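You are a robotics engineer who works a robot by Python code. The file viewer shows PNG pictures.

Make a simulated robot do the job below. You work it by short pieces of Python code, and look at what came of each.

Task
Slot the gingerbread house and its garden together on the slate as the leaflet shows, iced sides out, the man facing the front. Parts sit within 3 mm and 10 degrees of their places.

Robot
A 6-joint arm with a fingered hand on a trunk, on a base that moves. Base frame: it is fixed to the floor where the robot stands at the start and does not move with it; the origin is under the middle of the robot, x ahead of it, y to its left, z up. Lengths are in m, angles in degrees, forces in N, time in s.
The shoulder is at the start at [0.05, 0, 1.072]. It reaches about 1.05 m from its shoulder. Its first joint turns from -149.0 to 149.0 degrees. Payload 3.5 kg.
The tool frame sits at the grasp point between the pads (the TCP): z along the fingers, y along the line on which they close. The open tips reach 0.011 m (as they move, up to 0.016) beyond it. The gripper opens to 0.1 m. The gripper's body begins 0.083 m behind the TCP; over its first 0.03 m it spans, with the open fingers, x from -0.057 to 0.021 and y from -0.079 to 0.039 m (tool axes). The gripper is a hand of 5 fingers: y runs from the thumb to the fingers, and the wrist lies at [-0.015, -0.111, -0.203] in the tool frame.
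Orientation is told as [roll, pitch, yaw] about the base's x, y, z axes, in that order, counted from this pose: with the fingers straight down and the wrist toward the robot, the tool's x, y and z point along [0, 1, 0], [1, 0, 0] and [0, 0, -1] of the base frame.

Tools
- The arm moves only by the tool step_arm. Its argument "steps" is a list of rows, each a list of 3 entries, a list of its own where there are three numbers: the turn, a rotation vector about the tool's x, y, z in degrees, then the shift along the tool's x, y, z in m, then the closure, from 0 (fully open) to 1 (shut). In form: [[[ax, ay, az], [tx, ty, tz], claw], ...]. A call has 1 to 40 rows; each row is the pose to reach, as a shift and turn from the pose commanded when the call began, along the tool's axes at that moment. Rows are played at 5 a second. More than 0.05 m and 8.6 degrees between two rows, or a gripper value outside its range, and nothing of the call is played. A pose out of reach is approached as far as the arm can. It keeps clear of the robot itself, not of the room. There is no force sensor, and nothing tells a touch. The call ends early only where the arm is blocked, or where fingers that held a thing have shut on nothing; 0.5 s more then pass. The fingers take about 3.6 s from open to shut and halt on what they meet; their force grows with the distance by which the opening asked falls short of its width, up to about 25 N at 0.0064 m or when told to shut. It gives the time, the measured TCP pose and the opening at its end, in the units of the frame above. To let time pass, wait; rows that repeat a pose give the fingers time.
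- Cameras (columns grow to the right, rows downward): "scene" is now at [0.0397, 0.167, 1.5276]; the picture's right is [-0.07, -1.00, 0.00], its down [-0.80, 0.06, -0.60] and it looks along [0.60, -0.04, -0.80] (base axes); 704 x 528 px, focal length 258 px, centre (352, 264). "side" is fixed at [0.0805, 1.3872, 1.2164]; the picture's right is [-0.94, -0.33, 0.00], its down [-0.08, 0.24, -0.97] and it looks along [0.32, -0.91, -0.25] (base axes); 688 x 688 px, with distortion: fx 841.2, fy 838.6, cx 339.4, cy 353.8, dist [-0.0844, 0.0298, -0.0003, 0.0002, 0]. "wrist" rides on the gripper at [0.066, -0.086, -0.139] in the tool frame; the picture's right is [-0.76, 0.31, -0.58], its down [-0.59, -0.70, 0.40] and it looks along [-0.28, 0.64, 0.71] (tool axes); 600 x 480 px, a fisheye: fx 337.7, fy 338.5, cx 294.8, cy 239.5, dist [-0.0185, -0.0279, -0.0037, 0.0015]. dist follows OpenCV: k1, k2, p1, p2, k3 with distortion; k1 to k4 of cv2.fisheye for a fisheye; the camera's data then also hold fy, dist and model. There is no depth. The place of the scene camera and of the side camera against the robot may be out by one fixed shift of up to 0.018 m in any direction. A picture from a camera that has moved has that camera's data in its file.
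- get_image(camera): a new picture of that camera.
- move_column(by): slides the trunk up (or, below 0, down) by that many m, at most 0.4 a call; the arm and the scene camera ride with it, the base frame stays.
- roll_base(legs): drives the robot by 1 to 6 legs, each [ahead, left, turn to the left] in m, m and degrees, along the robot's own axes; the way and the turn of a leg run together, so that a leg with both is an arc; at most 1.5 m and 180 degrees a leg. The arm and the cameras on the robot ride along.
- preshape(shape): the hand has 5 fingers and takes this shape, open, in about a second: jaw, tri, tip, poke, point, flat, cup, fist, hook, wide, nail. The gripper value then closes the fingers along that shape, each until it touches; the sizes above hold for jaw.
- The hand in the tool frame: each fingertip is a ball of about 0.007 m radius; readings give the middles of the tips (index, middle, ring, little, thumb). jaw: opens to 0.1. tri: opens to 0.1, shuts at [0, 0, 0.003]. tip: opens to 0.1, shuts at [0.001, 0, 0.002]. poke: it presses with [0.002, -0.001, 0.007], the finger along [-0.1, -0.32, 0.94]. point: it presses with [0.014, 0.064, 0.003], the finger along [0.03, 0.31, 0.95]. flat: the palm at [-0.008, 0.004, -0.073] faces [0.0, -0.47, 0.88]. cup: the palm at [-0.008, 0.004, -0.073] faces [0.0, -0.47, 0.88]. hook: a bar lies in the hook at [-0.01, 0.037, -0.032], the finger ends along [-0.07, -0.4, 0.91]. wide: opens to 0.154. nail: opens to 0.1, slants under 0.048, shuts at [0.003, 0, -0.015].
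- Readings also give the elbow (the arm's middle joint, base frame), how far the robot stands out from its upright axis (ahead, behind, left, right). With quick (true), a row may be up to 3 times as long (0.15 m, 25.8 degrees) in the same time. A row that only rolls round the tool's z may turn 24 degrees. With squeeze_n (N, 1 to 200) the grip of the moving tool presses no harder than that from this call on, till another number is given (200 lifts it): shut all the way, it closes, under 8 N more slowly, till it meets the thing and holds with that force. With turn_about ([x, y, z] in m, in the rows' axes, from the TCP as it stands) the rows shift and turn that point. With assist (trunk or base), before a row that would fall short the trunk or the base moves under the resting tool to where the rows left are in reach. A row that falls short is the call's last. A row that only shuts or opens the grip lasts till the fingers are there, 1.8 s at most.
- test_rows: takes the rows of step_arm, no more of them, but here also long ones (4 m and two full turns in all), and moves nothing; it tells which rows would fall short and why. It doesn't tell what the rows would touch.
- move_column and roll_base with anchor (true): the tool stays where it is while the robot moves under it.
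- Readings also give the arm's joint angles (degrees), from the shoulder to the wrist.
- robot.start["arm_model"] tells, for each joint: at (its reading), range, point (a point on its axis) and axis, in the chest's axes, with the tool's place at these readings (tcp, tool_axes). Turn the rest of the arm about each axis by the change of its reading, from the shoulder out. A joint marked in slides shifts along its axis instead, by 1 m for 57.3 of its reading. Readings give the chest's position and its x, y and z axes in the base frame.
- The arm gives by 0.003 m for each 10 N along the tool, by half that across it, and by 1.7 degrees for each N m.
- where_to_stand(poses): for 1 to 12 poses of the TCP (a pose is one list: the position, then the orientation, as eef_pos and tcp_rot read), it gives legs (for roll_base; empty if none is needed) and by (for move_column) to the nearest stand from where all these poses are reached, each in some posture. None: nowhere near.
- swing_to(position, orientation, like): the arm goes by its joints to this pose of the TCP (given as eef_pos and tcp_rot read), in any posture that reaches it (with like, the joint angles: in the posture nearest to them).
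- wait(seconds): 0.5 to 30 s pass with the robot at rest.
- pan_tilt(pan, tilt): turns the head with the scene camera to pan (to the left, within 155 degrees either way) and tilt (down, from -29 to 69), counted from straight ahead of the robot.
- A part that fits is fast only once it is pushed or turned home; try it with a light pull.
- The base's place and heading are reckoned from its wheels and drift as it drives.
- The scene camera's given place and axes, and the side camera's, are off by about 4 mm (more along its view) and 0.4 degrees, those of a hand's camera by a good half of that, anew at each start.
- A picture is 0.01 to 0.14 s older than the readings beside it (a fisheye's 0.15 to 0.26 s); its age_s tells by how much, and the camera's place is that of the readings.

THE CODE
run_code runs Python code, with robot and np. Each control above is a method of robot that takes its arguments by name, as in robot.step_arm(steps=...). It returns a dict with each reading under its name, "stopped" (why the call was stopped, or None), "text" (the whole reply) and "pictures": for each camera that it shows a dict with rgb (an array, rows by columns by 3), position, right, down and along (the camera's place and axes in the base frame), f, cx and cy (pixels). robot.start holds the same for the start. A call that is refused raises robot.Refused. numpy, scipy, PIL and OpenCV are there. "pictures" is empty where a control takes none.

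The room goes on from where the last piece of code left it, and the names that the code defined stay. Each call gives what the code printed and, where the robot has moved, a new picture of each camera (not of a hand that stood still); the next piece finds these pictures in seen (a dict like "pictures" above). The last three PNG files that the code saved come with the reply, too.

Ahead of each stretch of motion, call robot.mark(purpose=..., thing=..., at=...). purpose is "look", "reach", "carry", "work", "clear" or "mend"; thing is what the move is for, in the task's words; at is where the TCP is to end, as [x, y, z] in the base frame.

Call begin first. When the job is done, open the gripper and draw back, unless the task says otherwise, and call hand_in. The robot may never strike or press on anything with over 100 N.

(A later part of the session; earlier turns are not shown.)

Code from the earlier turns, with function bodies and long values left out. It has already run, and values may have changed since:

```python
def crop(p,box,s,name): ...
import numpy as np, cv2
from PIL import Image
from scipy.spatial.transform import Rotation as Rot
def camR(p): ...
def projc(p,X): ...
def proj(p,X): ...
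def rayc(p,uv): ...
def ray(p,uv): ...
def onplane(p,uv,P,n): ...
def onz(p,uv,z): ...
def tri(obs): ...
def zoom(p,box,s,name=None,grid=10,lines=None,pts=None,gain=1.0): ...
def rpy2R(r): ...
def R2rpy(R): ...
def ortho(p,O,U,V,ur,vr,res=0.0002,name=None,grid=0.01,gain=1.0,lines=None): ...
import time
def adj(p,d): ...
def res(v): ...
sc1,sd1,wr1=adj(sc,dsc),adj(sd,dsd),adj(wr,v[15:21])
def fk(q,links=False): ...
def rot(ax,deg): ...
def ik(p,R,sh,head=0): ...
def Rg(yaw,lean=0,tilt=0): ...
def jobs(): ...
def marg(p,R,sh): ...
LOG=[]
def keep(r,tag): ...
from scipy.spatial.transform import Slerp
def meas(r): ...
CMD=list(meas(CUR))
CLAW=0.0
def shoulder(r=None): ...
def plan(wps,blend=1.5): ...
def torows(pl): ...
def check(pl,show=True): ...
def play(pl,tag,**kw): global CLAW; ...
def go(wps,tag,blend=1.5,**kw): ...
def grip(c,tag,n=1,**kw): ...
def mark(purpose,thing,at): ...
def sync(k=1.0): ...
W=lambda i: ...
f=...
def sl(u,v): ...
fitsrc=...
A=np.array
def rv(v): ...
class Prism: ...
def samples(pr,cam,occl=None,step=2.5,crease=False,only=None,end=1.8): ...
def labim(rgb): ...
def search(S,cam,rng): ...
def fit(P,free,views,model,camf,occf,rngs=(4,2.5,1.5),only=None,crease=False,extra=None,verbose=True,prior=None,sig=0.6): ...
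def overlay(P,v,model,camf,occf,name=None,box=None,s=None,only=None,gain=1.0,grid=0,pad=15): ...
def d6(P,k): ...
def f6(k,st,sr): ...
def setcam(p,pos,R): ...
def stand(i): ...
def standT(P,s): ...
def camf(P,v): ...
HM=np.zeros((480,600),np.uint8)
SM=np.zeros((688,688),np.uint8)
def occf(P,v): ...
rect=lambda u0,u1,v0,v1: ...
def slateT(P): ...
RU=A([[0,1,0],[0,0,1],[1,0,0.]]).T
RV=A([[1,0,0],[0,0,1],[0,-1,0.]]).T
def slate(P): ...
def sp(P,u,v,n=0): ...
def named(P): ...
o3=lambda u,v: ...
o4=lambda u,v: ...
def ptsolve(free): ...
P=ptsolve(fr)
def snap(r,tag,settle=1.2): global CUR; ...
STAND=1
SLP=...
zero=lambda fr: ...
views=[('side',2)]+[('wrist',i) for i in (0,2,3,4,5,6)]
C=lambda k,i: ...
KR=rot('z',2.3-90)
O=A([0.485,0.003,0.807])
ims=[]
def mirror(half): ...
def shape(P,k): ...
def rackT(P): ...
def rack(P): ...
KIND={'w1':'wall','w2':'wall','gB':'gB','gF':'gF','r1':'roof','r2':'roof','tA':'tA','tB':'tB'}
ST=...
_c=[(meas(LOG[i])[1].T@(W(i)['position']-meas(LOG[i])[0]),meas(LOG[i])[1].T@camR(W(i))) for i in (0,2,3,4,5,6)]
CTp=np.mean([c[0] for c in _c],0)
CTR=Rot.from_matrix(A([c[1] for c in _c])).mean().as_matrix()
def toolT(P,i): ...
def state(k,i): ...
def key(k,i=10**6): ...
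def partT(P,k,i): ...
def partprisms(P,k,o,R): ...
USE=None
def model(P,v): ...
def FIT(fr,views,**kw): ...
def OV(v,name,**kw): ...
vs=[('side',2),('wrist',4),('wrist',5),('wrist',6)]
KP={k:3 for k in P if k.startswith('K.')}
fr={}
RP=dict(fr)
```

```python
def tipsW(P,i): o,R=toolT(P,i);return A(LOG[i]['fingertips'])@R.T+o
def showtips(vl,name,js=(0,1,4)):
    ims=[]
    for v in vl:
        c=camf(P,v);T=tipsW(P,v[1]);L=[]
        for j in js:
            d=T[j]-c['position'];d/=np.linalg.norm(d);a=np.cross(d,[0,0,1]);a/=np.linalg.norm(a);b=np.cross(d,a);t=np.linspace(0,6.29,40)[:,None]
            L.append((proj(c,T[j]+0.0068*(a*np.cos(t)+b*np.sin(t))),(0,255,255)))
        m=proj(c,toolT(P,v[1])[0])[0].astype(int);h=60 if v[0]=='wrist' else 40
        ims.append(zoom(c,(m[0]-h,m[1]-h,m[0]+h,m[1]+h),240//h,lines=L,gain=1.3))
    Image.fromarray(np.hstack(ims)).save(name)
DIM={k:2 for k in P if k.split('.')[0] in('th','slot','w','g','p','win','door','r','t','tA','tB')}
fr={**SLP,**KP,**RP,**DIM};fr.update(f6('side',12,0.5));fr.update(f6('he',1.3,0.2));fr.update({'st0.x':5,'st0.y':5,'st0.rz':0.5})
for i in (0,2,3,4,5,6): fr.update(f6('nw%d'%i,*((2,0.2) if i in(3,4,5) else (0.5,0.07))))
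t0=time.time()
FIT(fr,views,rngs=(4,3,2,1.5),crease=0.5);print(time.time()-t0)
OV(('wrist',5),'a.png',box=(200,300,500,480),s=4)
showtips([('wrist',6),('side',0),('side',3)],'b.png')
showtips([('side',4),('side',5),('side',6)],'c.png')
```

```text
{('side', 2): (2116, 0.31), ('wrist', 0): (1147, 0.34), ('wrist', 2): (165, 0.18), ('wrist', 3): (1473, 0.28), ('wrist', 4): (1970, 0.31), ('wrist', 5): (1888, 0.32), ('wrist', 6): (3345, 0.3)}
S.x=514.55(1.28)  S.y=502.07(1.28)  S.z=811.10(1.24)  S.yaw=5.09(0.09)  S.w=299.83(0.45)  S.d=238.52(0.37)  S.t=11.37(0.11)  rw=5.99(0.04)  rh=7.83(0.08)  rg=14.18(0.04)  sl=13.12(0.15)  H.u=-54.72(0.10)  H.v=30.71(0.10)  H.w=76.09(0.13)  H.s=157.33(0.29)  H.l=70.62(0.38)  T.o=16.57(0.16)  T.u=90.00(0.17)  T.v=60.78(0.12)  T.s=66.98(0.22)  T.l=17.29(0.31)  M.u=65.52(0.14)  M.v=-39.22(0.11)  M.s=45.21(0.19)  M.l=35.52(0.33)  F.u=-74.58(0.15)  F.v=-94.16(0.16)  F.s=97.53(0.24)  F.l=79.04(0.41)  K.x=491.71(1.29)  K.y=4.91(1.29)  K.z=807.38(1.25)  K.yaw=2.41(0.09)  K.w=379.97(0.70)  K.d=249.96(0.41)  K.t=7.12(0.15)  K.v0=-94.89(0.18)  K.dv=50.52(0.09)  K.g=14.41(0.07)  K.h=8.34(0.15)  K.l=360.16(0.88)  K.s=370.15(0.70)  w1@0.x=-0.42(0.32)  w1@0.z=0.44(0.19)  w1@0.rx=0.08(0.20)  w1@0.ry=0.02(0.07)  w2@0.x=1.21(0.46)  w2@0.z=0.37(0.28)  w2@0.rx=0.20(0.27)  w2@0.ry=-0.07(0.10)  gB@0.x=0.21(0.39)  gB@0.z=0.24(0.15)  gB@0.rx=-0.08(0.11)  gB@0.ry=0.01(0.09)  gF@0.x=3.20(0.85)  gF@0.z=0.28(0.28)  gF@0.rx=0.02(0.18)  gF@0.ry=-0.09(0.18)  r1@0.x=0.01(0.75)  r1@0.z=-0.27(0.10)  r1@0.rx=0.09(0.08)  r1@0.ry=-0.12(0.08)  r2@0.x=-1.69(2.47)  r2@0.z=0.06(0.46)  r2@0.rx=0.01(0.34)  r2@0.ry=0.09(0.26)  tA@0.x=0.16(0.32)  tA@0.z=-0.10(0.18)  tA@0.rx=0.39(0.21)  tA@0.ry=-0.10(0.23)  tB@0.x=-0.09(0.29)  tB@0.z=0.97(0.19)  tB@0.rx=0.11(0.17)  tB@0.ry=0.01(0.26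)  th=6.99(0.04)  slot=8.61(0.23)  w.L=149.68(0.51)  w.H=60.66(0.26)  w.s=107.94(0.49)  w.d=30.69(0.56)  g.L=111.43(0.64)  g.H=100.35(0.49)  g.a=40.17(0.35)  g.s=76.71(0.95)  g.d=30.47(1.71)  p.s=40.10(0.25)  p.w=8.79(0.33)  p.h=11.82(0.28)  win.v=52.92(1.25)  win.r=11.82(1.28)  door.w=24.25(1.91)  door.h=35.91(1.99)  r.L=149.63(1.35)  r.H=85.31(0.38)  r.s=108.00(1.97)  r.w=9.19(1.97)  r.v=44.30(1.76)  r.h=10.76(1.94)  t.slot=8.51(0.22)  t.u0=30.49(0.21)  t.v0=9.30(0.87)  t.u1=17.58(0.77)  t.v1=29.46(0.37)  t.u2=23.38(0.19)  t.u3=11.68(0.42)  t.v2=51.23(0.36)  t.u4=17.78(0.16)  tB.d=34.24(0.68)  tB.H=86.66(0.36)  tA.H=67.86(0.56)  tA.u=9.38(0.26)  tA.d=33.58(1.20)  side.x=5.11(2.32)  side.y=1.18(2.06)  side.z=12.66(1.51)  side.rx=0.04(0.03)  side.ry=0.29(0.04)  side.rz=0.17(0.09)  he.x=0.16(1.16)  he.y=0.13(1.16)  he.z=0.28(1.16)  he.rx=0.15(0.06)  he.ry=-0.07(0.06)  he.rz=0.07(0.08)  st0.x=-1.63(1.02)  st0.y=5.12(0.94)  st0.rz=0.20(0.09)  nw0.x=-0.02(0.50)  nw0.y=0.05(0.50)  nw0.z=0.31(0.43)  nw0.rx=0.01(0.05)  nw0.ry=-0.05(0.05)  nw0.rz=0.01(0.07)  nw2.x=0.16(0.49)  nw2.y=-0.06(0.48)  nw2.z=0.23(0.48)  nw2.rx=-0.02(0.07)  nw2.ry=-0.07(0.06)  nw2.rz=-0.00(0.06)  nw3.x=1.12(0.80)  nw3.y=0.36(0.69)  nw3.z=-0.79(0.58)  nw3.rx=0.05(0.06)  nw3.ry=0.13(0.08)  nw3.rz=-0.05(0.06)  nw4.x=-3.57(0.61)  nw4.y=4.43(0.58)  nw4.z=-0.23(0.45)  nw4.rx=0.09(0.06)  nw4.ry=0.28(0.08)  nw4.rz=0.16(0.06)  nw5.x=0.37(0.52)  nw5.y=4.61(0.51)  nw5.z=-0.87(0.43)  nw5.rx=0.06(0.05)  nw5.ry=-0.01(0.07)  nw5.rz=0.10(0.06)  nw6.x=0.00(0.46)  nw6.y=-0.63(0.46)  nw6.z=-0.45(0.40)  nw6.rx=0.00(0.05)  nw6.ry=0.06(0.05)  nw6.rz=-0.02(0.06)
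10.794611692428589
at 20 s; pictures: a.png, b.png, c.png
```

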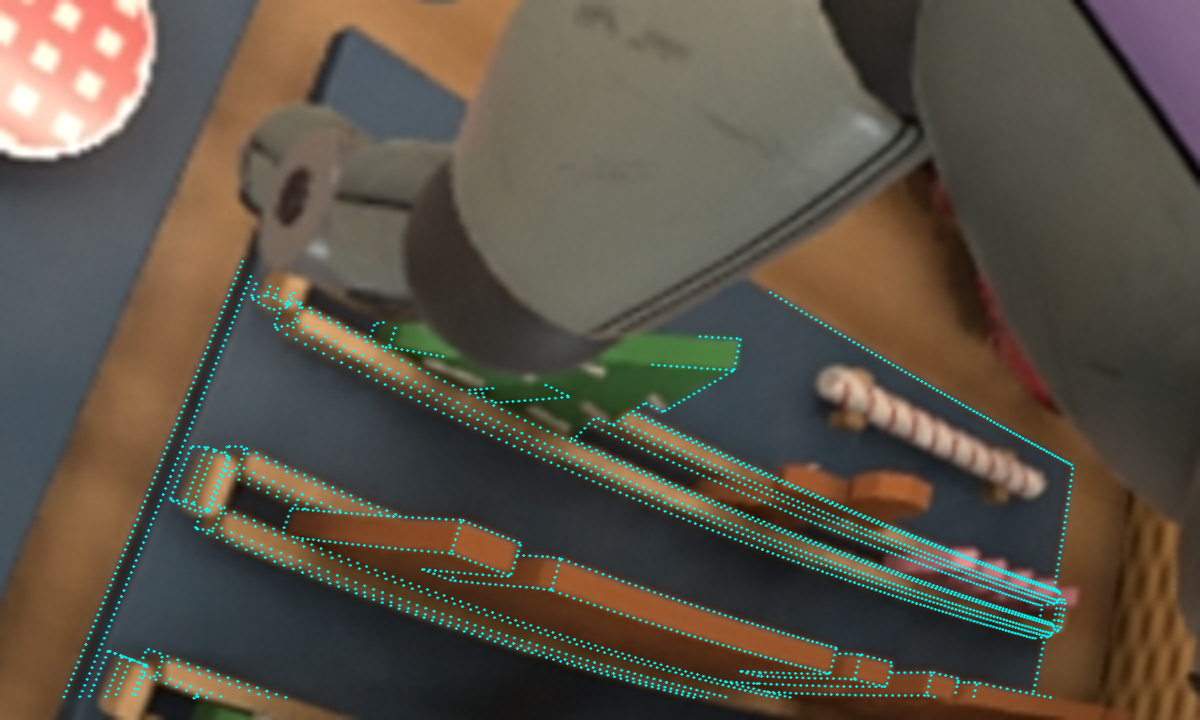

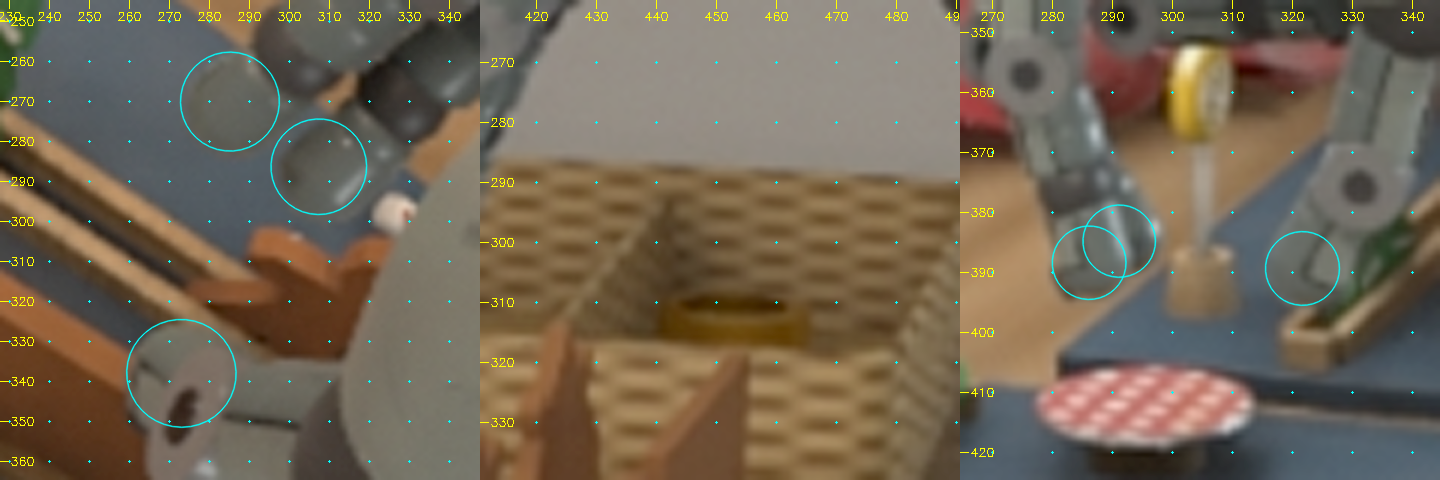

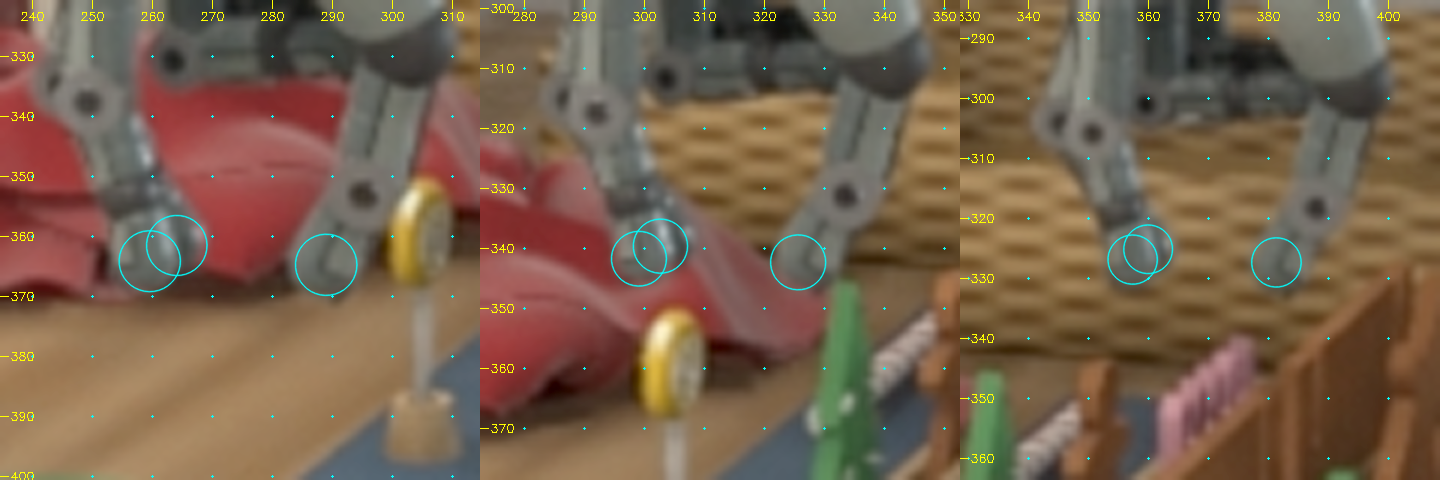

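```python
def snap(r,tag):
    global CUR
    r=dict(r); pics={}
    for c in ('wrist','side','scene'):
        pics[c]=robot.get_image(camera=c)['pictures'][c]
    r['pictures']=pics; r['tag']=tag; r['stand']=STAND; LOG.append(r); CUR=r
    print('#%d'%(len(LOG)-1),tag,'t',r['clock'],'stopped',r['stopped'],r['eef_pos'],r['tcp_rot'],'gap',r['finger_gap'],'q',r['joint angles'])
    return r
r=snap(robot.wait(seconds=0.5),'overwall1 settled')
print(W(7)['position'],W(6)['position'],cv2.phaseCorrelate(f(W(7)),f(W(6))))
fitsrc=fitsrc.replace('sn[i]@sn[nx[i]]>0.85','sn[i]@sn[nx[i]]>0.68');exec(fitsrc)
views=[('side',2)]+[('wrist',i) for i in (0,2,3,4,5,6,7)]
fr={**SLP,**KP,**RP,**DIM};fr.update(f6('side',12,0.5));fr.update(f6('he',1.3,0.2));fr.update({'st0.x':5,'st0.y':5,'st0.rz':0.5})
for i in (0,2,3,4,5,6,7): fr.update(f6('nw%d'%i,*((5,0.3) if i in(3,4,5,6) else (0.5,0.07))))
FIT(f6('nw7',5,0.07),[('wrist',7)],rngs=(8,6,4,2),crease=0.5)
FIT(fr,views,rngs=(4,3,3,2,1.5),crease=0.3)
OV(('wrist',5),'a.png',box=(200,300,500,480),s=4);OV(('wrist',7),'b.png',box=(10,150,470,480),s=3)
showtips([('wrist',7),('side',7)],'c.png')
```

```text
#7 overwall1 settled t 20.7 stopped None [0.4926, 0.0894, 0.9246] [0.1, 0.0, 2.0] gap 0.0256 q [11.8, 80.8, 0.0, 2.7, 11.7, -45.2, -19.3]
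[0.405  0.1528 1.0641] [0.405  0.1526 1.0641] ((0.4596283937595871, 0.29938262994525644), 1.0296732000068383)
{('wrist', 7): (2345, 0.23)}
nw7.x=0.30(0.09)  nw7.y=-0.49(0.09)  nw7.z=-0.50(0.08)  nw7.rx=-0.09(0.02)  nw7.ry=0.06(0.02)  nw7.rz=-0.06(0.01)
{('side', 2): (1508, 0.2), ('wrist', 0): (673, 0.19), ('wrist', 2): (121, 0.16), ('wrist', 3): (1000, 0.19), ('wrist', 4): (1164, 0.19), ('wrist', 5): (1237, 0.22), ('wrist', 6): (2382, 0.22), ('wrist', 7): (2377, 0.23)}
S.x=513.89(1.32)  S.y=502.57(1.31)  S.z=810.57(1.25)  S.yaw=5.17(0.10)  S.w=299.89(0.48)  S.d=238.98(0.39)  S.t=10.78(0.11)  rw=5.31(0.05)  rh=8.73(0.10)  rg=14.16(0.05)  sl=12.68(0.15)  H.u=-54.78(0.11)  H.v=30.47(0.11)  H.w=75.91(0.14)  H.s=157.28(0.31)  H.l=70.93(0.39)  T.o=16.62(0.13)  T.u=89.97(0.17)  T.v=60.50(0.12)  T.s=67.12(0.24)  T.l=17.18(0.26)  M.u=65.40(0.16)  M.v=-39.37(0.11)  M.s=45.19(0.24)  M.l=35.45(0.42)  F.u=-74.65(0.17)  F.v=-94.42(0.17)  F.s=97.40(0.28)  F.l=79.21(0.57)  K.x=491.41(1.29)  K.y=5.41(1.29)  K.z=808.32(1.26)  K.yaw=2.51(0.10)  K.w=379.43(0.70)  K.d=249.32(0.43)  K.t=8.09(0.16)  K.v0=-94.52(0.18)  K.dv=50.10(0.09)  K.g=14.38(0.07)  K.h=10.73(0.15)  K.l=357.67(0.95)  K.s=367.37(0.69)  w1@0.x=-0.46(0.29)  w1@0.z=0.14(0.19)  w1@0.rx=-0.06(0.19)  w1@0.ry=-0.03(0.06)  w2@0.x=0.92(0.39)  w2@0.z=0.05(0.25)  w2@0.rx=0.05(0.25)  w2@0.ry=-0.04(0.08)  gB@0.x=0.36(0.33)  gB@0.z=-0.09(0.11)  gB@0.rx=0.01(0.09)  gB@0.ry=0.05(0.07)  gF@0.x=3.47(0.68)  gF@0.z=0.24(0.25)  gF@0.rx=-0.06(0.16)  gF@0.ry=-0.20(0.16)  r1@0.x=-0.02(0.75)  r1@0.z=-0.05(0.08)  r1@0.rx=0.13(0.07)  r1@0.ry=-0.22(0.06)  r2@0.x=-0.46(2.80)  r2@0.z=0.18(0.47)  r2@0.rx=0.02(0.36)  r2@0.ry=0.10(0.29)  tA@0.x=0.31(0.30)  tA@0.z=-0.42(0.08)  tA@0.rx=0.67(0.12)  tA@0.ry=-0.18(0.15)  tB@0.x=0.09(0.28)  tB@0.z=0.18(0.18)  tB@0.rx=0.00(0.17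)  tB@0.ry=-0.01(0.23)  th=6.95(0.04)  slot=8.44(0.17)  w.L=149.34(0.47)  w.H=60.28(0.27)  w.s=107.62(0.43)  w.d=30.06(0.49)  g.L=111.42(0.57)  g.H=99.65(0.44)  g.a=40.18(0.30)  g.s=77.10(0.79)  g.d=29.34(1.57)  p.s=40.11(0.21)  p.w=8.77(0.27)  p.h=11.94(0.22)  win.v=50.90(0.90)  win.r=13.18(0.88)  door.w=24.69(1.85)  door.h=35.66(1.98)  r.L=149.09(1.37)  r.H=84.66(0.41)  r.s=108.01(1.97)  r.w=9.43(1.97)  r.v=44.07(1.56)  r.h=10.24(1.88)  t.slot=8.55(0.17)  t.u0=30.38(0.15)  t.v0=9.51(0.62)  t.u1=16.01(0.64)  t.v1=28.84(0.31)  t.u2=23.49(0.15)  t.u3=11.58(0.38)  t.v2=50.59(0.30)  t.u4=17.79(0.12)  tB.d=32.40(0.43)  tB.H=85.98(0.32)  tA.H=68.02(0.59)  tA.u=9.37(0.23)  tA.d=32.66(0.96)  side.x=3.01(2.54)  side.y=0.74(2.15)  side.z=11.23(1.52)  side.rx=-0.01(0.03)  side.ry=0.24(0.04)  side.rz=0.24(0.10)  he.x=-0.04(1.16)  he.y=0.16(1.16)  he.z=0.25(1.16)  he.rx=0.14(0.06)  he.ry=-0.03(0.07)  he.rz=-0.02(0.08)  st0.x=-2.42(1.11)  st0.y=5.83(0.98)  st0.rz=0.22(0.10)  nw0.x=-0.02(0.50)  nw0.y=0.06(0.50)  nw0.z=0.16(0.43)  nw0.rx=0.03(0.06)  nw0.ry=-0.05(0.05)  nw0.rz=0.01(0.07)  nw2.x=0.06(0.49)  nw2.y=0.07(0.49)  nw2.z=0.05(0.48)  nw2.rx=0.01(0.07)  nw2.ry=-0.02(0.06)  nw2.rz=0.01(0.06)  nw3.x=-0.09(0.95)  nw3.y=0.94(0.78)  nw3.z=-1.32(0.65)  nw3.rx=0.06(0.07)  nw3.ry=0.05(0.10)  nw3.rz=-0.03(0.06)  nw4.x=-4.69(0.70)  nw4.y=5.20(0.65)  nw4.z=-0.37(0.48)  nw4.rx=0.10(0.06)  nw4.ry=0.18(0.08)  nw4.rz=0.16(0.06)  nw5.x=0.02(0.57)  nw5.y=5.22(0.55)  nw5.z=-0.37(0.46)  nw5.rx=0.09(0.06)  nw5.ry=0.04(0.07)  nw5.rz=0.11(0.06)  nw6.x=-0.33(0.50)  nw6.y=-0.44(0.49)  nw6.z=-0.22(0.43)  nw6.rx=0.05(0.06)  nw6.ry=0.02(0.06)  nw6.rz=0.02(0.06)  nw7.x=0.03(0.48)  nw7.y=-0.25(0.48)  nw7.z=-0.22(0.42)  nw7.rx=-0.05(0.05)  nw7.ry=0.05(0.05)  nw7.rz=-0.02(0.06)
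at 21 s; pictures: scene, wrist, side, a.png, b.png, c.png
```

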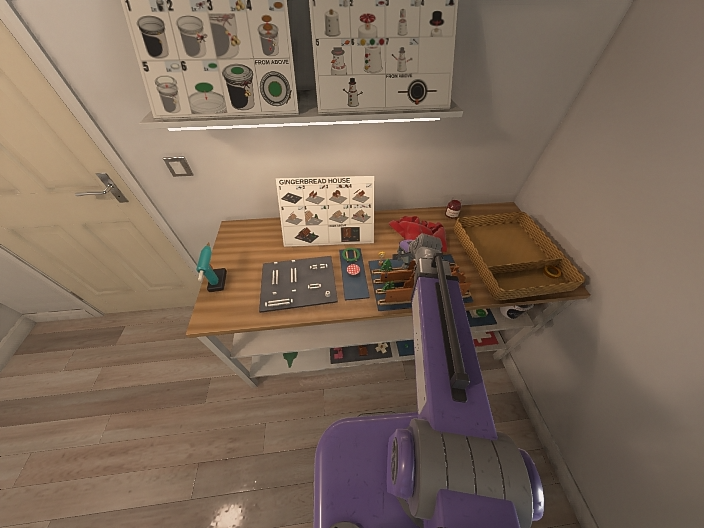

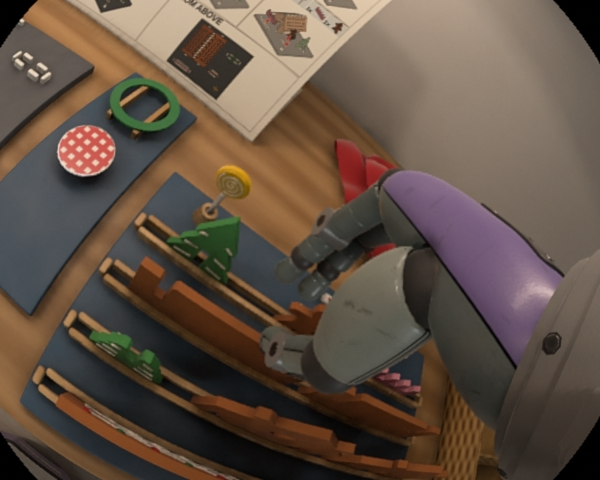

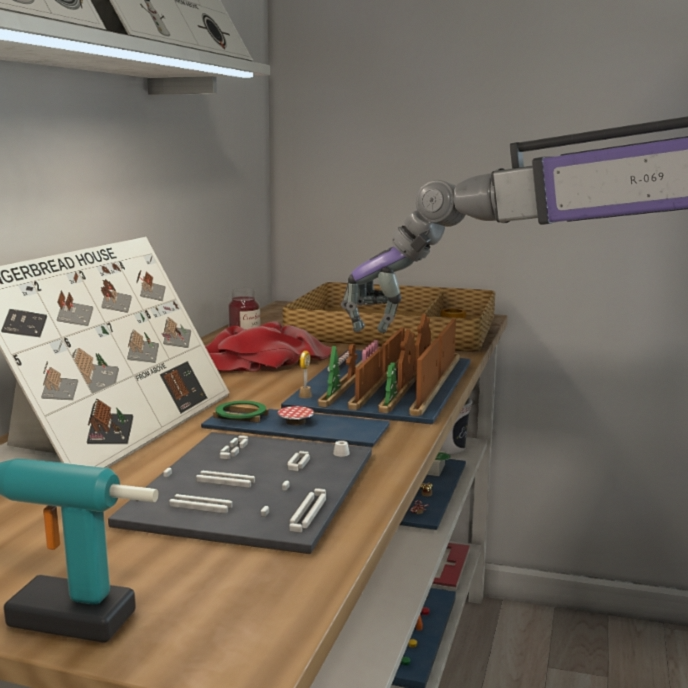

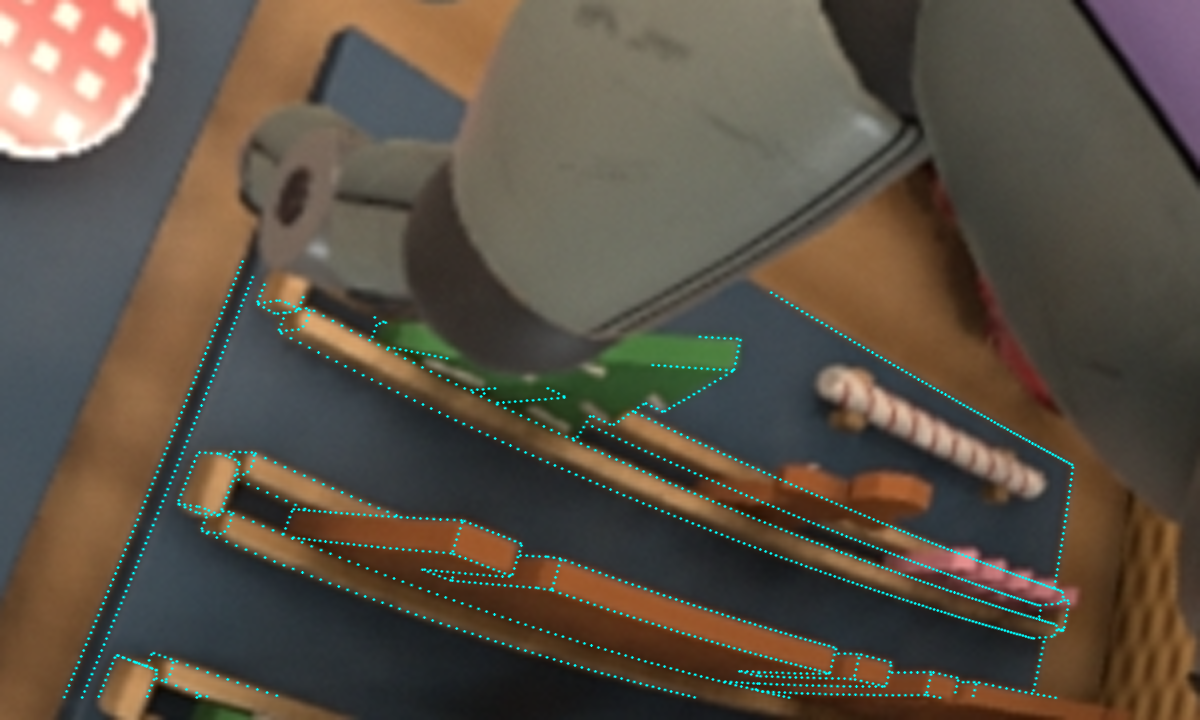

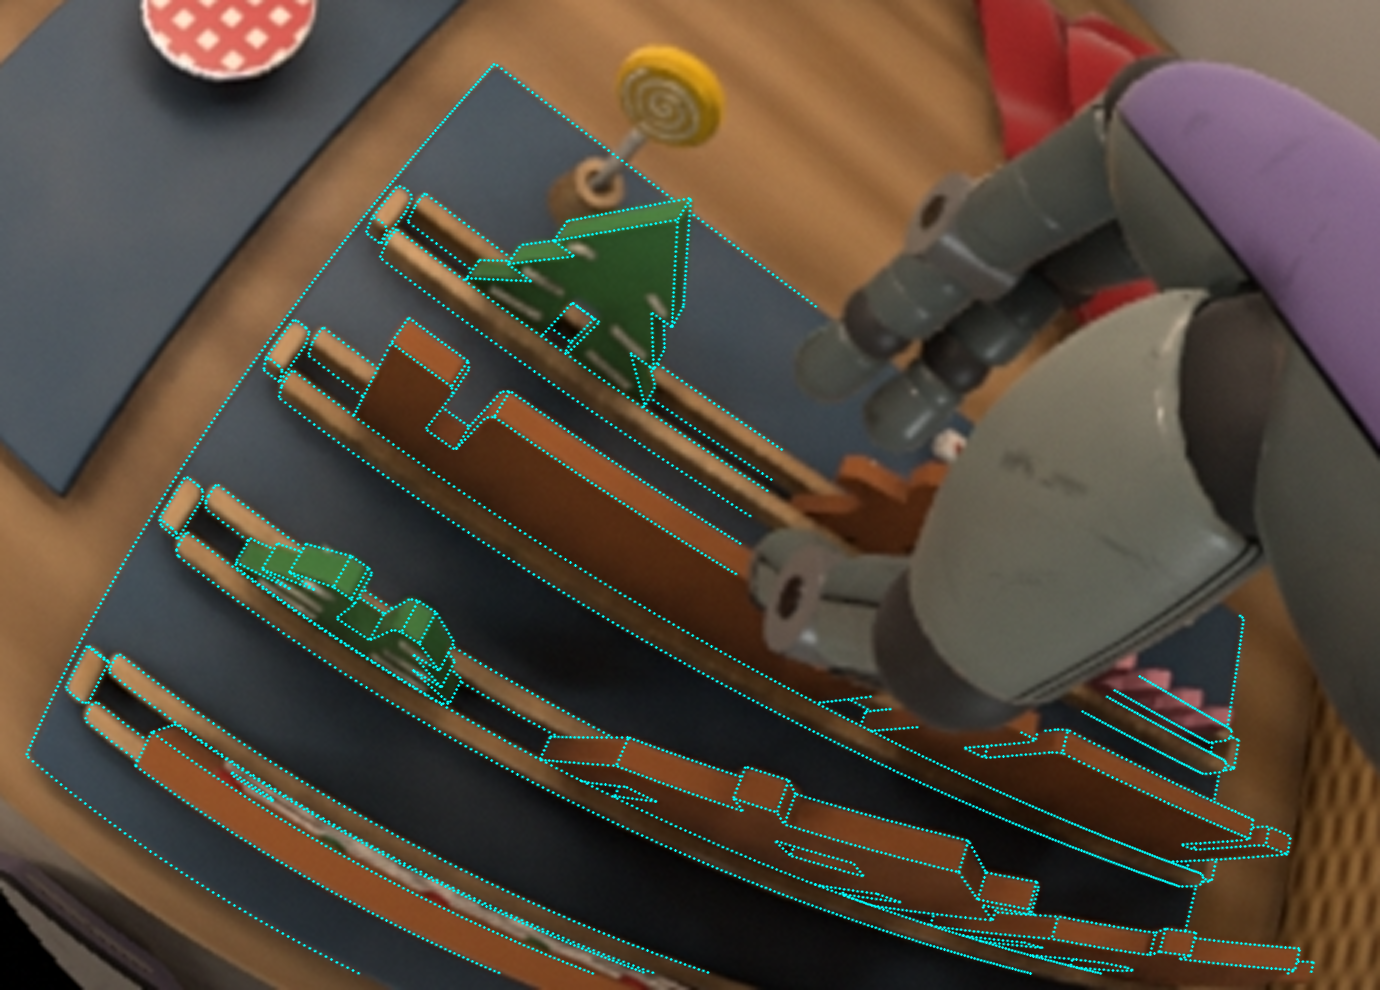

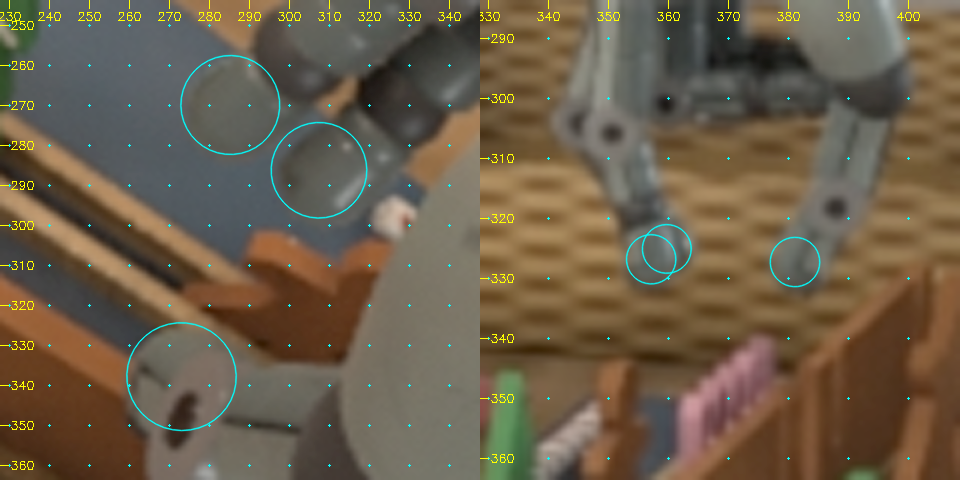

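```python
def cur(): return len(LOG)-1
def tocmd(p,R,i=None):
    """world tool pose -> command frame, by the latest fitted view"""
    o,Rt=toolT(P,cur() if i is None else i);Rs=standT(P,STAND)[1]
    return CMD[0]+Rs.T@(A(p)-o),CMD[1]@Rt.T@R
RT=A([[-1,0,0],[0,0,-1],[0,-1,0.]]).T    # tool axes in the part frame
def grasp(k,u,v,lean=0,i=None):
    o,R=partT(P,k,cur() if i is None else i);return o+R@A([u,v,0])/1000,R@rot('z',lean)@RT
def handspheres(gap):
    d=(gap-0.0256)/2;S=[]
    def chain(pts):
        for a,b in zip(pts[:-1],pts[1:]):
            a,b=A(a),A(b);n=int(np.linalg.norm(a[:3]-b[:3])/0.004)+2
            S.extend(a+(b-a)*t for t in np.linspace(0,1,n))
    chain([(0,-.0193-d,.003,.007),(0,-.030-.8*d,-.014,.0085),(0,-.0375-.3*d,-.046,.0115),(0,-.036-.15*d,-.066,.016),(0,-.034,-.09,.016)]);n1=len(S)
    chain([(.008,.0195+d,.003,.007),(.008,.030+.55*d,-.033,.0085),(.01,.03,-.08,.011)])
    chain([(-.0086,.0199+d,.004,.007),(-.009,.04+.55*d,-.034,.0085),(-.01,.03,-.08,.011)]);n2=len(S)
    chain([(-.024,-.016,-.041,.007),(-.027,.016,-.04,.0085),(-.029,.028,-.08,.011)]);chain([(-.033,-.016,-.048,.007),(-.042,.012,-.048,.0085),(-.047,.022,-.082,.011)])
    for x in(.008,-.016,-.04): chain([(x,.025,-.085,.016),(x*.6-.006,-.05,-.125,.02)])
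    chain([(-.015,-.06,-.135,.036),(-.015,-.09,-.175,.034)]);S.append(A([-.015,-.111,-.203,.055]));chain([(.06,-.088,-.142,.022),(.0,-.07,-.15,.02)])
    lab=A(['thumb']*n1+['finger']*(n2-n1)+['rest']*(len(S)-n2));return A(S),lab
def clearance(poses,gap,skip=(),held=None,i=None,show=6,lim=0.02):
    i=cur() if i is None else i;S,lab=handspheres(gap);pr=model(P,('wrist',i));out={}
    if held:
        o,R=toolT(P,i);pts=[]
        for nm,q in pr.items():
            if nm.split(':')[0]==held:
                V=q.verts()
                for a,b,*_ in q.edges(): pts+=[V[a]+(V[b]-V[a])*t for t in np.linspace(0,1,int(np.linalg.norm(V[a]-V[b])/0.002)+2)]
        pts=(A(pts)-o)@R;S=np.vstack([S,np.c_[pts,np.zeros(len(pts))]]);lab=np.r_[lab,['part']*len(pts)]
    for j,ps in enumerate(poses):
        X=S[:,:3]@ps[1].T+ps[0]
        for nm,q in pr.items():
            b=nm.split(':')[0]
            if b in skip or b==held: continue
            d=q.sdf(X)-S[:,3]
            for l in set(lab):
                m=d[lab==l].min()
                if m<out.get((l,b),(lim,))[0]: out[(l,b)]=(m,j)
    print('clearance mm:',['%s-%s %.1f @%d'%(k[0],k[1],v[0]*1000,v[1]) for k,v in sorted(out.items(),key=lambda t:t[1][0])[:show]])
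    return out
def play(pl,tag,settle=False,**kw):
    global CLAW
    assert check(pl),'joint limit'
    for i in range(0,len(pl),40):
        part=pl[i:i+40]; r=robot.step_arm(steps=torows(part),**kw)
        CLAW=part[-1][2]; e=A(r['eef_pos'])-part[-1][0]
        if r['stopped'] or np.linalg.norm(e)>0.008:
            print('!!',r['text']); CMD[:]=meas(r); snap(r,tag); raise RuntimeError('stopped')
        CMD[:]=part[-1][:2]
    if settle: r=robot.wait(seconds=0.5)
    r=snap(r,tag); r['cmd']=(CMD[0].copy(),CMD[1].copy()); r['claw']=CLAW
    print('   meas-cmd mm',np.round((A(r['eef_pos'])-CMD[0])*1000,1),'deg',np.round(np.degrees(Rot.from_matrix(meas(r)[1]@CMD[1].T).as_rotvec()),2),'chest',r['chest position'])
    return r
p,R=grasp('w1',0,40);print(p,R2rpy(R));clearance([(p,R)],0.0256)
mark('reach','first side wall',p)
go([(*tocmd(p,R),0.02,0.8)],'at wall1')
r=grip(1.0,'grip wall1',squeeze_n=15)
```

```text
[0.4933 0.0905 0.8483] [-0.      0.0617  2.4776]
clearance mm: ['thumb-w1 8.8 @0', 'finger-w1 9.0 @0', 'thumb-gB 10.2 @0', 'rest-w1 12.1 @0', 'finger-tB 18.4 @0']
rows 6 slide 2.7..3.7 j4 12..14 j5 -44..-37 j6 -22..-19
#8 at wall1 t 22.3 stopped None [0.4932, 0.0888, 0.8475] [-0.4, 0.0, 2.6] gap 0.0191 q [11.8, 72.8, 0.0, 3.8, 13.6, -37.5, -22.5]
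   meas-cmd mm [ 0.7 -1.4 -0.4] deg [-0.38  0.03  0.1 ] chest [-0.178, 0.1749, 1.2134]
rows 1 slide 3.7..3.7 j4 14..14 j5 -37..-37 j6 -22..-22
#9 grip wall1 t 24.6 stopped None [0.4931, 0.0885, 0.8474] [-0.5, 0.1, 2.6] gap 0.0041 q [11.8, 72.8, 0.0, 3.8, 13.6, -37.5, -22.5]
   meas-cmd mm [ 0.6 -1.7 -0.5] deg [-0.49  0.12  0.1 ] chest [-0.178, 0.1749, 1.2134]
   tips [[0.0075, 0.0073, 0.002], [-0.008, 0.0066, 0.0028], [-0.0235, -0.0196, -0.048], [-0.0318, -0.0182, -0.0579], [0.0005, -0.0087, 0.0017]]
at 25 s; pictures: scene, wrist, side
```

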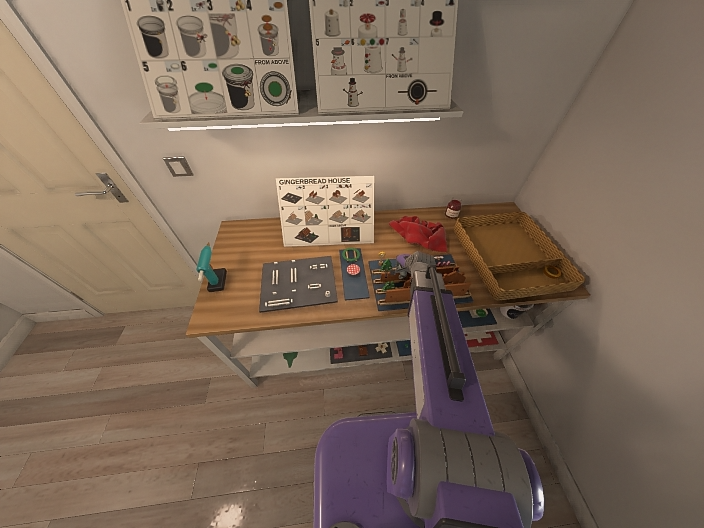

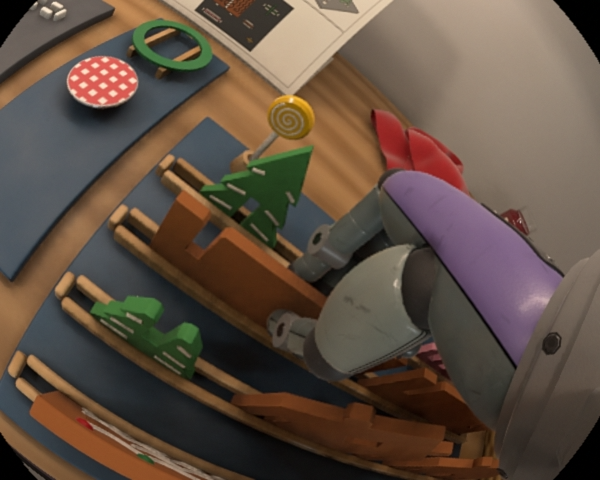

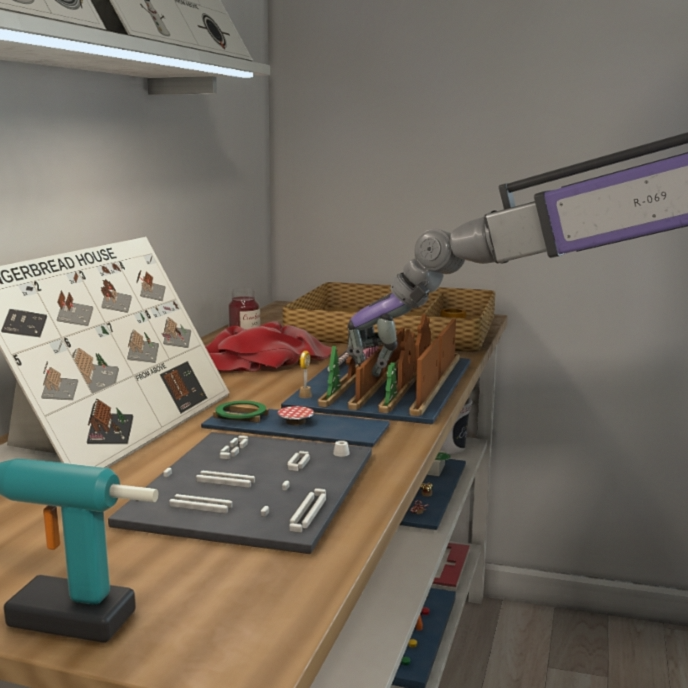

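```python
up=lambda d:A([0,0,d])
mark('carry','first side wall',sp(P,-17,30.5,40))
go([(CMD[0]+up(.015),None,0.007),(CMD[0]+up(.10),None,0.03)],'lift wall1',settle=True)
def inhand(k,i0,ig):
    o,R=partT(P,k,ig);t,Rt=toolT(P,ig);ST[k].append((i0,'hand',(Rt.T@(o-t),Rt.T@R)))
fr={};[fr.update(f6('nw%d'%i,1,0.1)) for i in(8,9)]
FIT(fr,[('wrist',8),('wrist',9)],crease=0.3)
inhand('w1',10,9)
fr={**f6('nw10',0.6,0.08),**f6(key('w1'),1,2)}
FIT(fr,[('wrist',10)],crease=0.3,rngs=(6,4,2.5,1.5))
OV(('wrist',10),'a.png',only=['w1']);OV(('side',10),'b.png',only=['w1'],pad=30)
```

```text
rows 7 slide 2.5..3.7 j4 11..14 j5 -47..-37 j6 -22..-19
#10 lift wall1 t 27.1 stopped None [0.4955, 0.0896, 0.947] [-0.5, 0.1, 2.6] gap 0.0041 q [11.6, 83.2, 0.0, 2.6, 11.0, -47.6, -19.0]
   meas-cmd mm [ 3.  -0.6 -0.9] deg [-0.49  0.12  0.1 ] chest [-0.178, 0.1749, 1.2134]
{('wrist', 8): (2153, 0.26), ('wrist', 9): (2158, 0.27)}
nw8.x=0.79(0.05)  nw8.y=1.55(0.05)  nw8.z=-0.42(0.05)  nw8.rx=0.05(0.02)  nw8.ry=0.07(0.02)  nw8.rz=-0.06(0.01)  nw9.x=0.40(0.05)  nw9.y=1.20(0.06)  nw9.z=-0.29(0.06)  nw9.rx=0.03(0.02)  nw9.ry=0.07(0.02)  nw9.rz=-0.05(0.01)
{('wrist', 10): (2240, 0.23)}
nw10.x=0.18(0.12)  nw10.y=0.31(0.12)  nw10.z=-1.05(0.10)  nw10.rx=-0.01(0.02)  nw10.ry=0.18(0.03)  nw10.rz=-0.01(0.01)  w1@10.x=0.16(0.14)  w1@10.y=-0.46(0.48)  w1@10.z=0.24(0.24)  w1@10.rx=-0.25(0.16)  w1@10.ry=-0.39(0.16)  w1@10.rz=-0.08(0.17)
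at 27 s; pictures: scene, wrist, side, a.png, b.png
```

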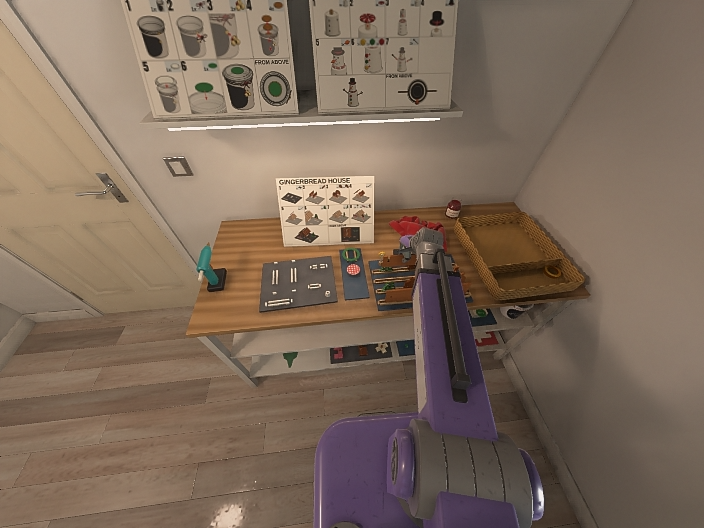

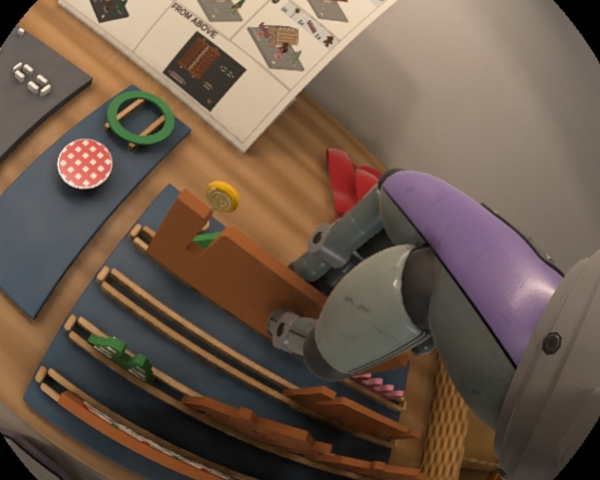

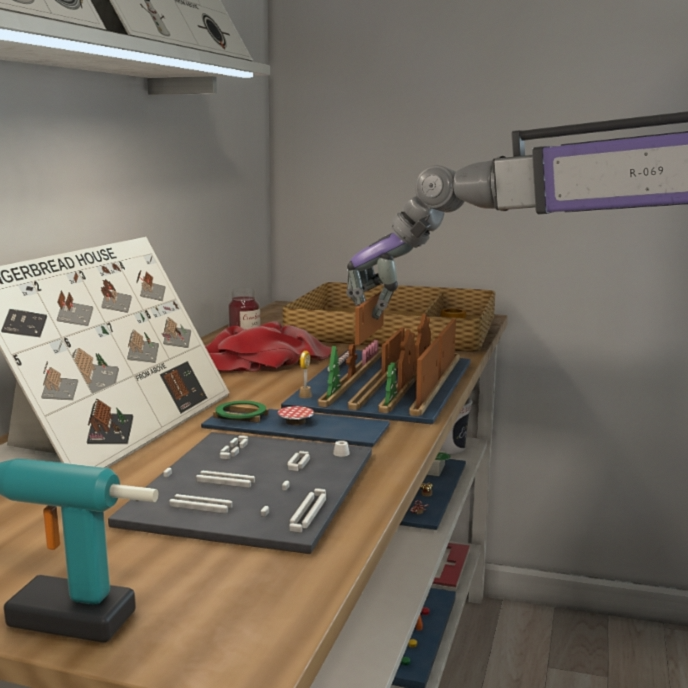

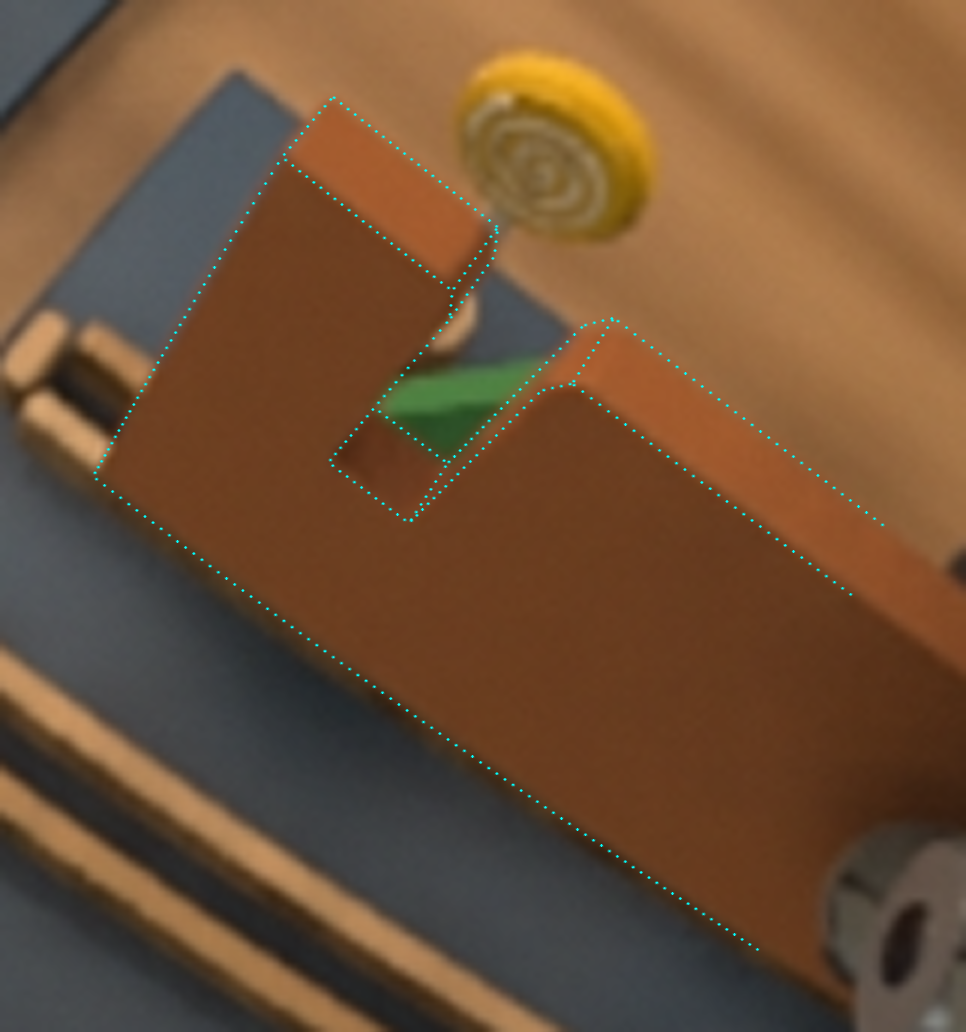

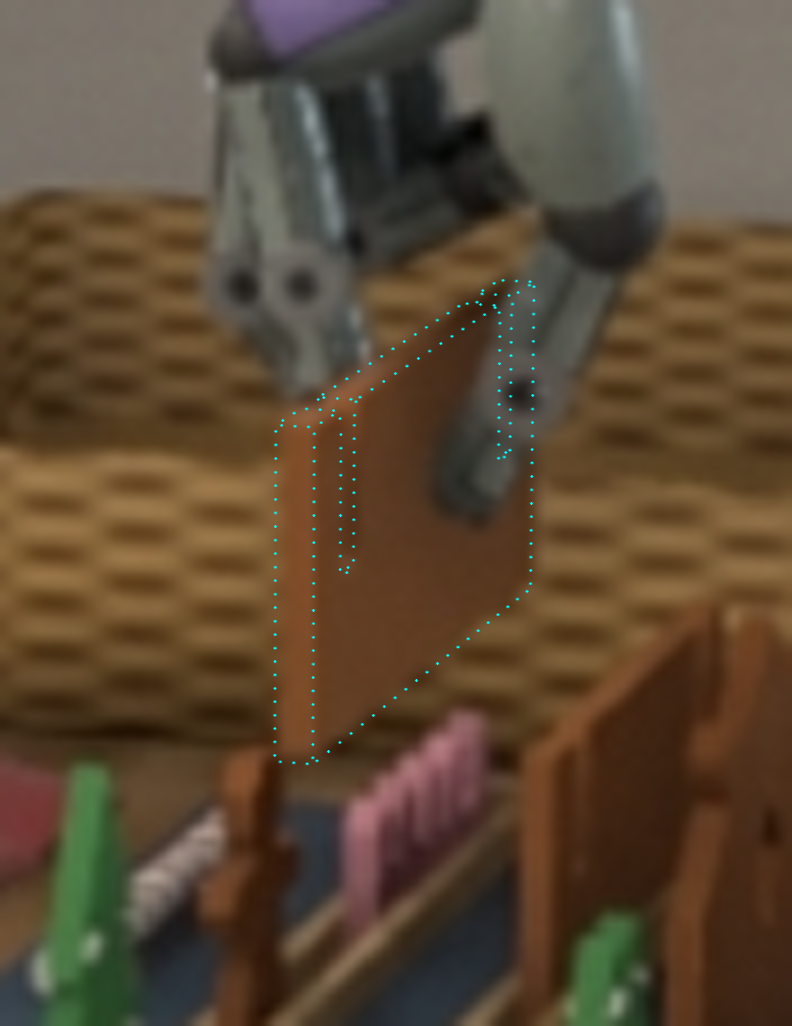

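```python
HMc=np.zeros((480,600),np.uint8)
cv2.fillPoly(HMc,[A([(284,268),(300,238),(315,220),(372,182),(388,163),(430,168),(500,208),(565,265),(600,245),(600,480),(490,480),(490,432),(450,400),(428,345),(350,383),(325,385),(300,362),(268,350),(262,320),(275,305),(315,312),(318,300)],np.int32)],1)
def occf(P,v):
    gap=LOG[v[1]]['finger_gap']
    if v[0]=='wrist':
        M=HMc if gap<0.008 else HM
        return lambda X,uv:M[np.round(uv[:,1]).astype(int),np.round(uv[:,0]).astype(int)]>0
    S,_=handspheres(gap);o,R=toolT(P,v[1]);Cc=camf(P,v)['position'];c=S[:,:3]@R.T+o-Cc
    def f(X,uv):
        d=X-Cc;D=np.linalg.norm(d,axis=1);d=d/D[:,None];t=d@c.T;e2=(c*c).sum(1)[None]-t*t
        h=((e2<(S[:,3]+0.003)**2)&(t<D[:,None]+0.003)).any(1)
        return h|(SM[np.round(uv[:,1]).astype(int),np.round(uv[:,0]).astype(int)]>0) if v[0]=='side' else h
    return f
def fr_(n): n=A(n,float);v=A([0,0,1.]);return A([np.cross(v,n),v,n]).T
def goal(pos,Rs): o,R=slateT(P);return o+R@A(pos,float)/1000,R@Rs
def toolfor(k,G,i=None):
    i=cur() if i is None else i;o,R=partT(P,k,i);t,Rt=toolT(P,i);M=G[1]@R.T;return G[0]+M@(t-o),M@Rt
def err(k,G,i=None):
    o,R=partT(P,k,cur() if i is None else i);print(k,'off (along,up,normal) mm',np.round(G[1].T@(o-G[0])*1000,2),'deg',np.round(np.degrees(Rot.from_matrix(G[1].T@R).as_rotvec()),2))
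def toworld(pl):
    o,Rt=toolT(P,cur());Rs=standT(P,STAND)[1];return [(o+Rs@(p-CMD[0]),Rt@CMD[1].T@R) for p,R,*_ in pl]
def dense(ps,n=4):
    out=[]
    for a,b in zip(ps[:-1],ps[1:]):
        s=Slerp([0,1],Rot.from_matrix([a[1],b[1]]));out+=[(a[0]+(b[0]-a[0])*t,s(t).as_matrix()) for t in np.arange(n)/n]
    return out+[ps[-1]]
GO={'w1':lambda:goal([P['H.u']+P['H.w']/2,P['H.v'],0],fr_([-1,0,0])),'w2':lambda:goal([P['H.u']-P['H.w']/2,P['H.v'],0],fr_([1,0,0]))}
p,R=tocmd(*toolfor('w1',GO['w1']()));print(p,R2rpy(R))
pl=plan([(A([0.51,0.26,0.945]),Rg(-35),0.045),(p+up(.045),R,0.04),(p+up(.019),R,0.012)])
check(pl);clearance(dense(toworld(pl)),0.004,held='w1')
print(robot.test_rows(steps=torows(pl))['text'])
play(pl,'over right groove',settle=True)
```

```text
[0.5397 0.5218 0.8509] [ -0.1637   0.3219 -84.395 ]
rows 16 slide 2.2..18.4 j4 -37..8 j5 -100..-46 j6 -13..120
clearance mm: ['part-S 10.5 @60']
every row is in reach
fingertips at the last pose, as now bent (base frame): [[0.55, 0.514, 0.866], [0.535, 0.513, 0.865], [0.517, 0.537, 0.923], [0.508, 0.534, 0.93], [0.541, 0.53, 0.866]]
rows 16 slide 2.2..18.4 j4 -37..8 j5 -100..-46 j6 -13..120
#11 over right groove t 31.1 stopped None [0.5425, 0.52, 0.8699] [-0.1, 0.1, -84.5] gap 0.0019 q [-34.9, 80.0, 0.0, 18.3, -31.8, -98.6, 119.8]
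   meas-cmd mm [ 2.8 -1.8 -0. ] deg [-0.21 -0.08 -0.11] chest [-0.1767, 0.1763, 1.213]
at 31 s; pictures: scene, wrist, side
```

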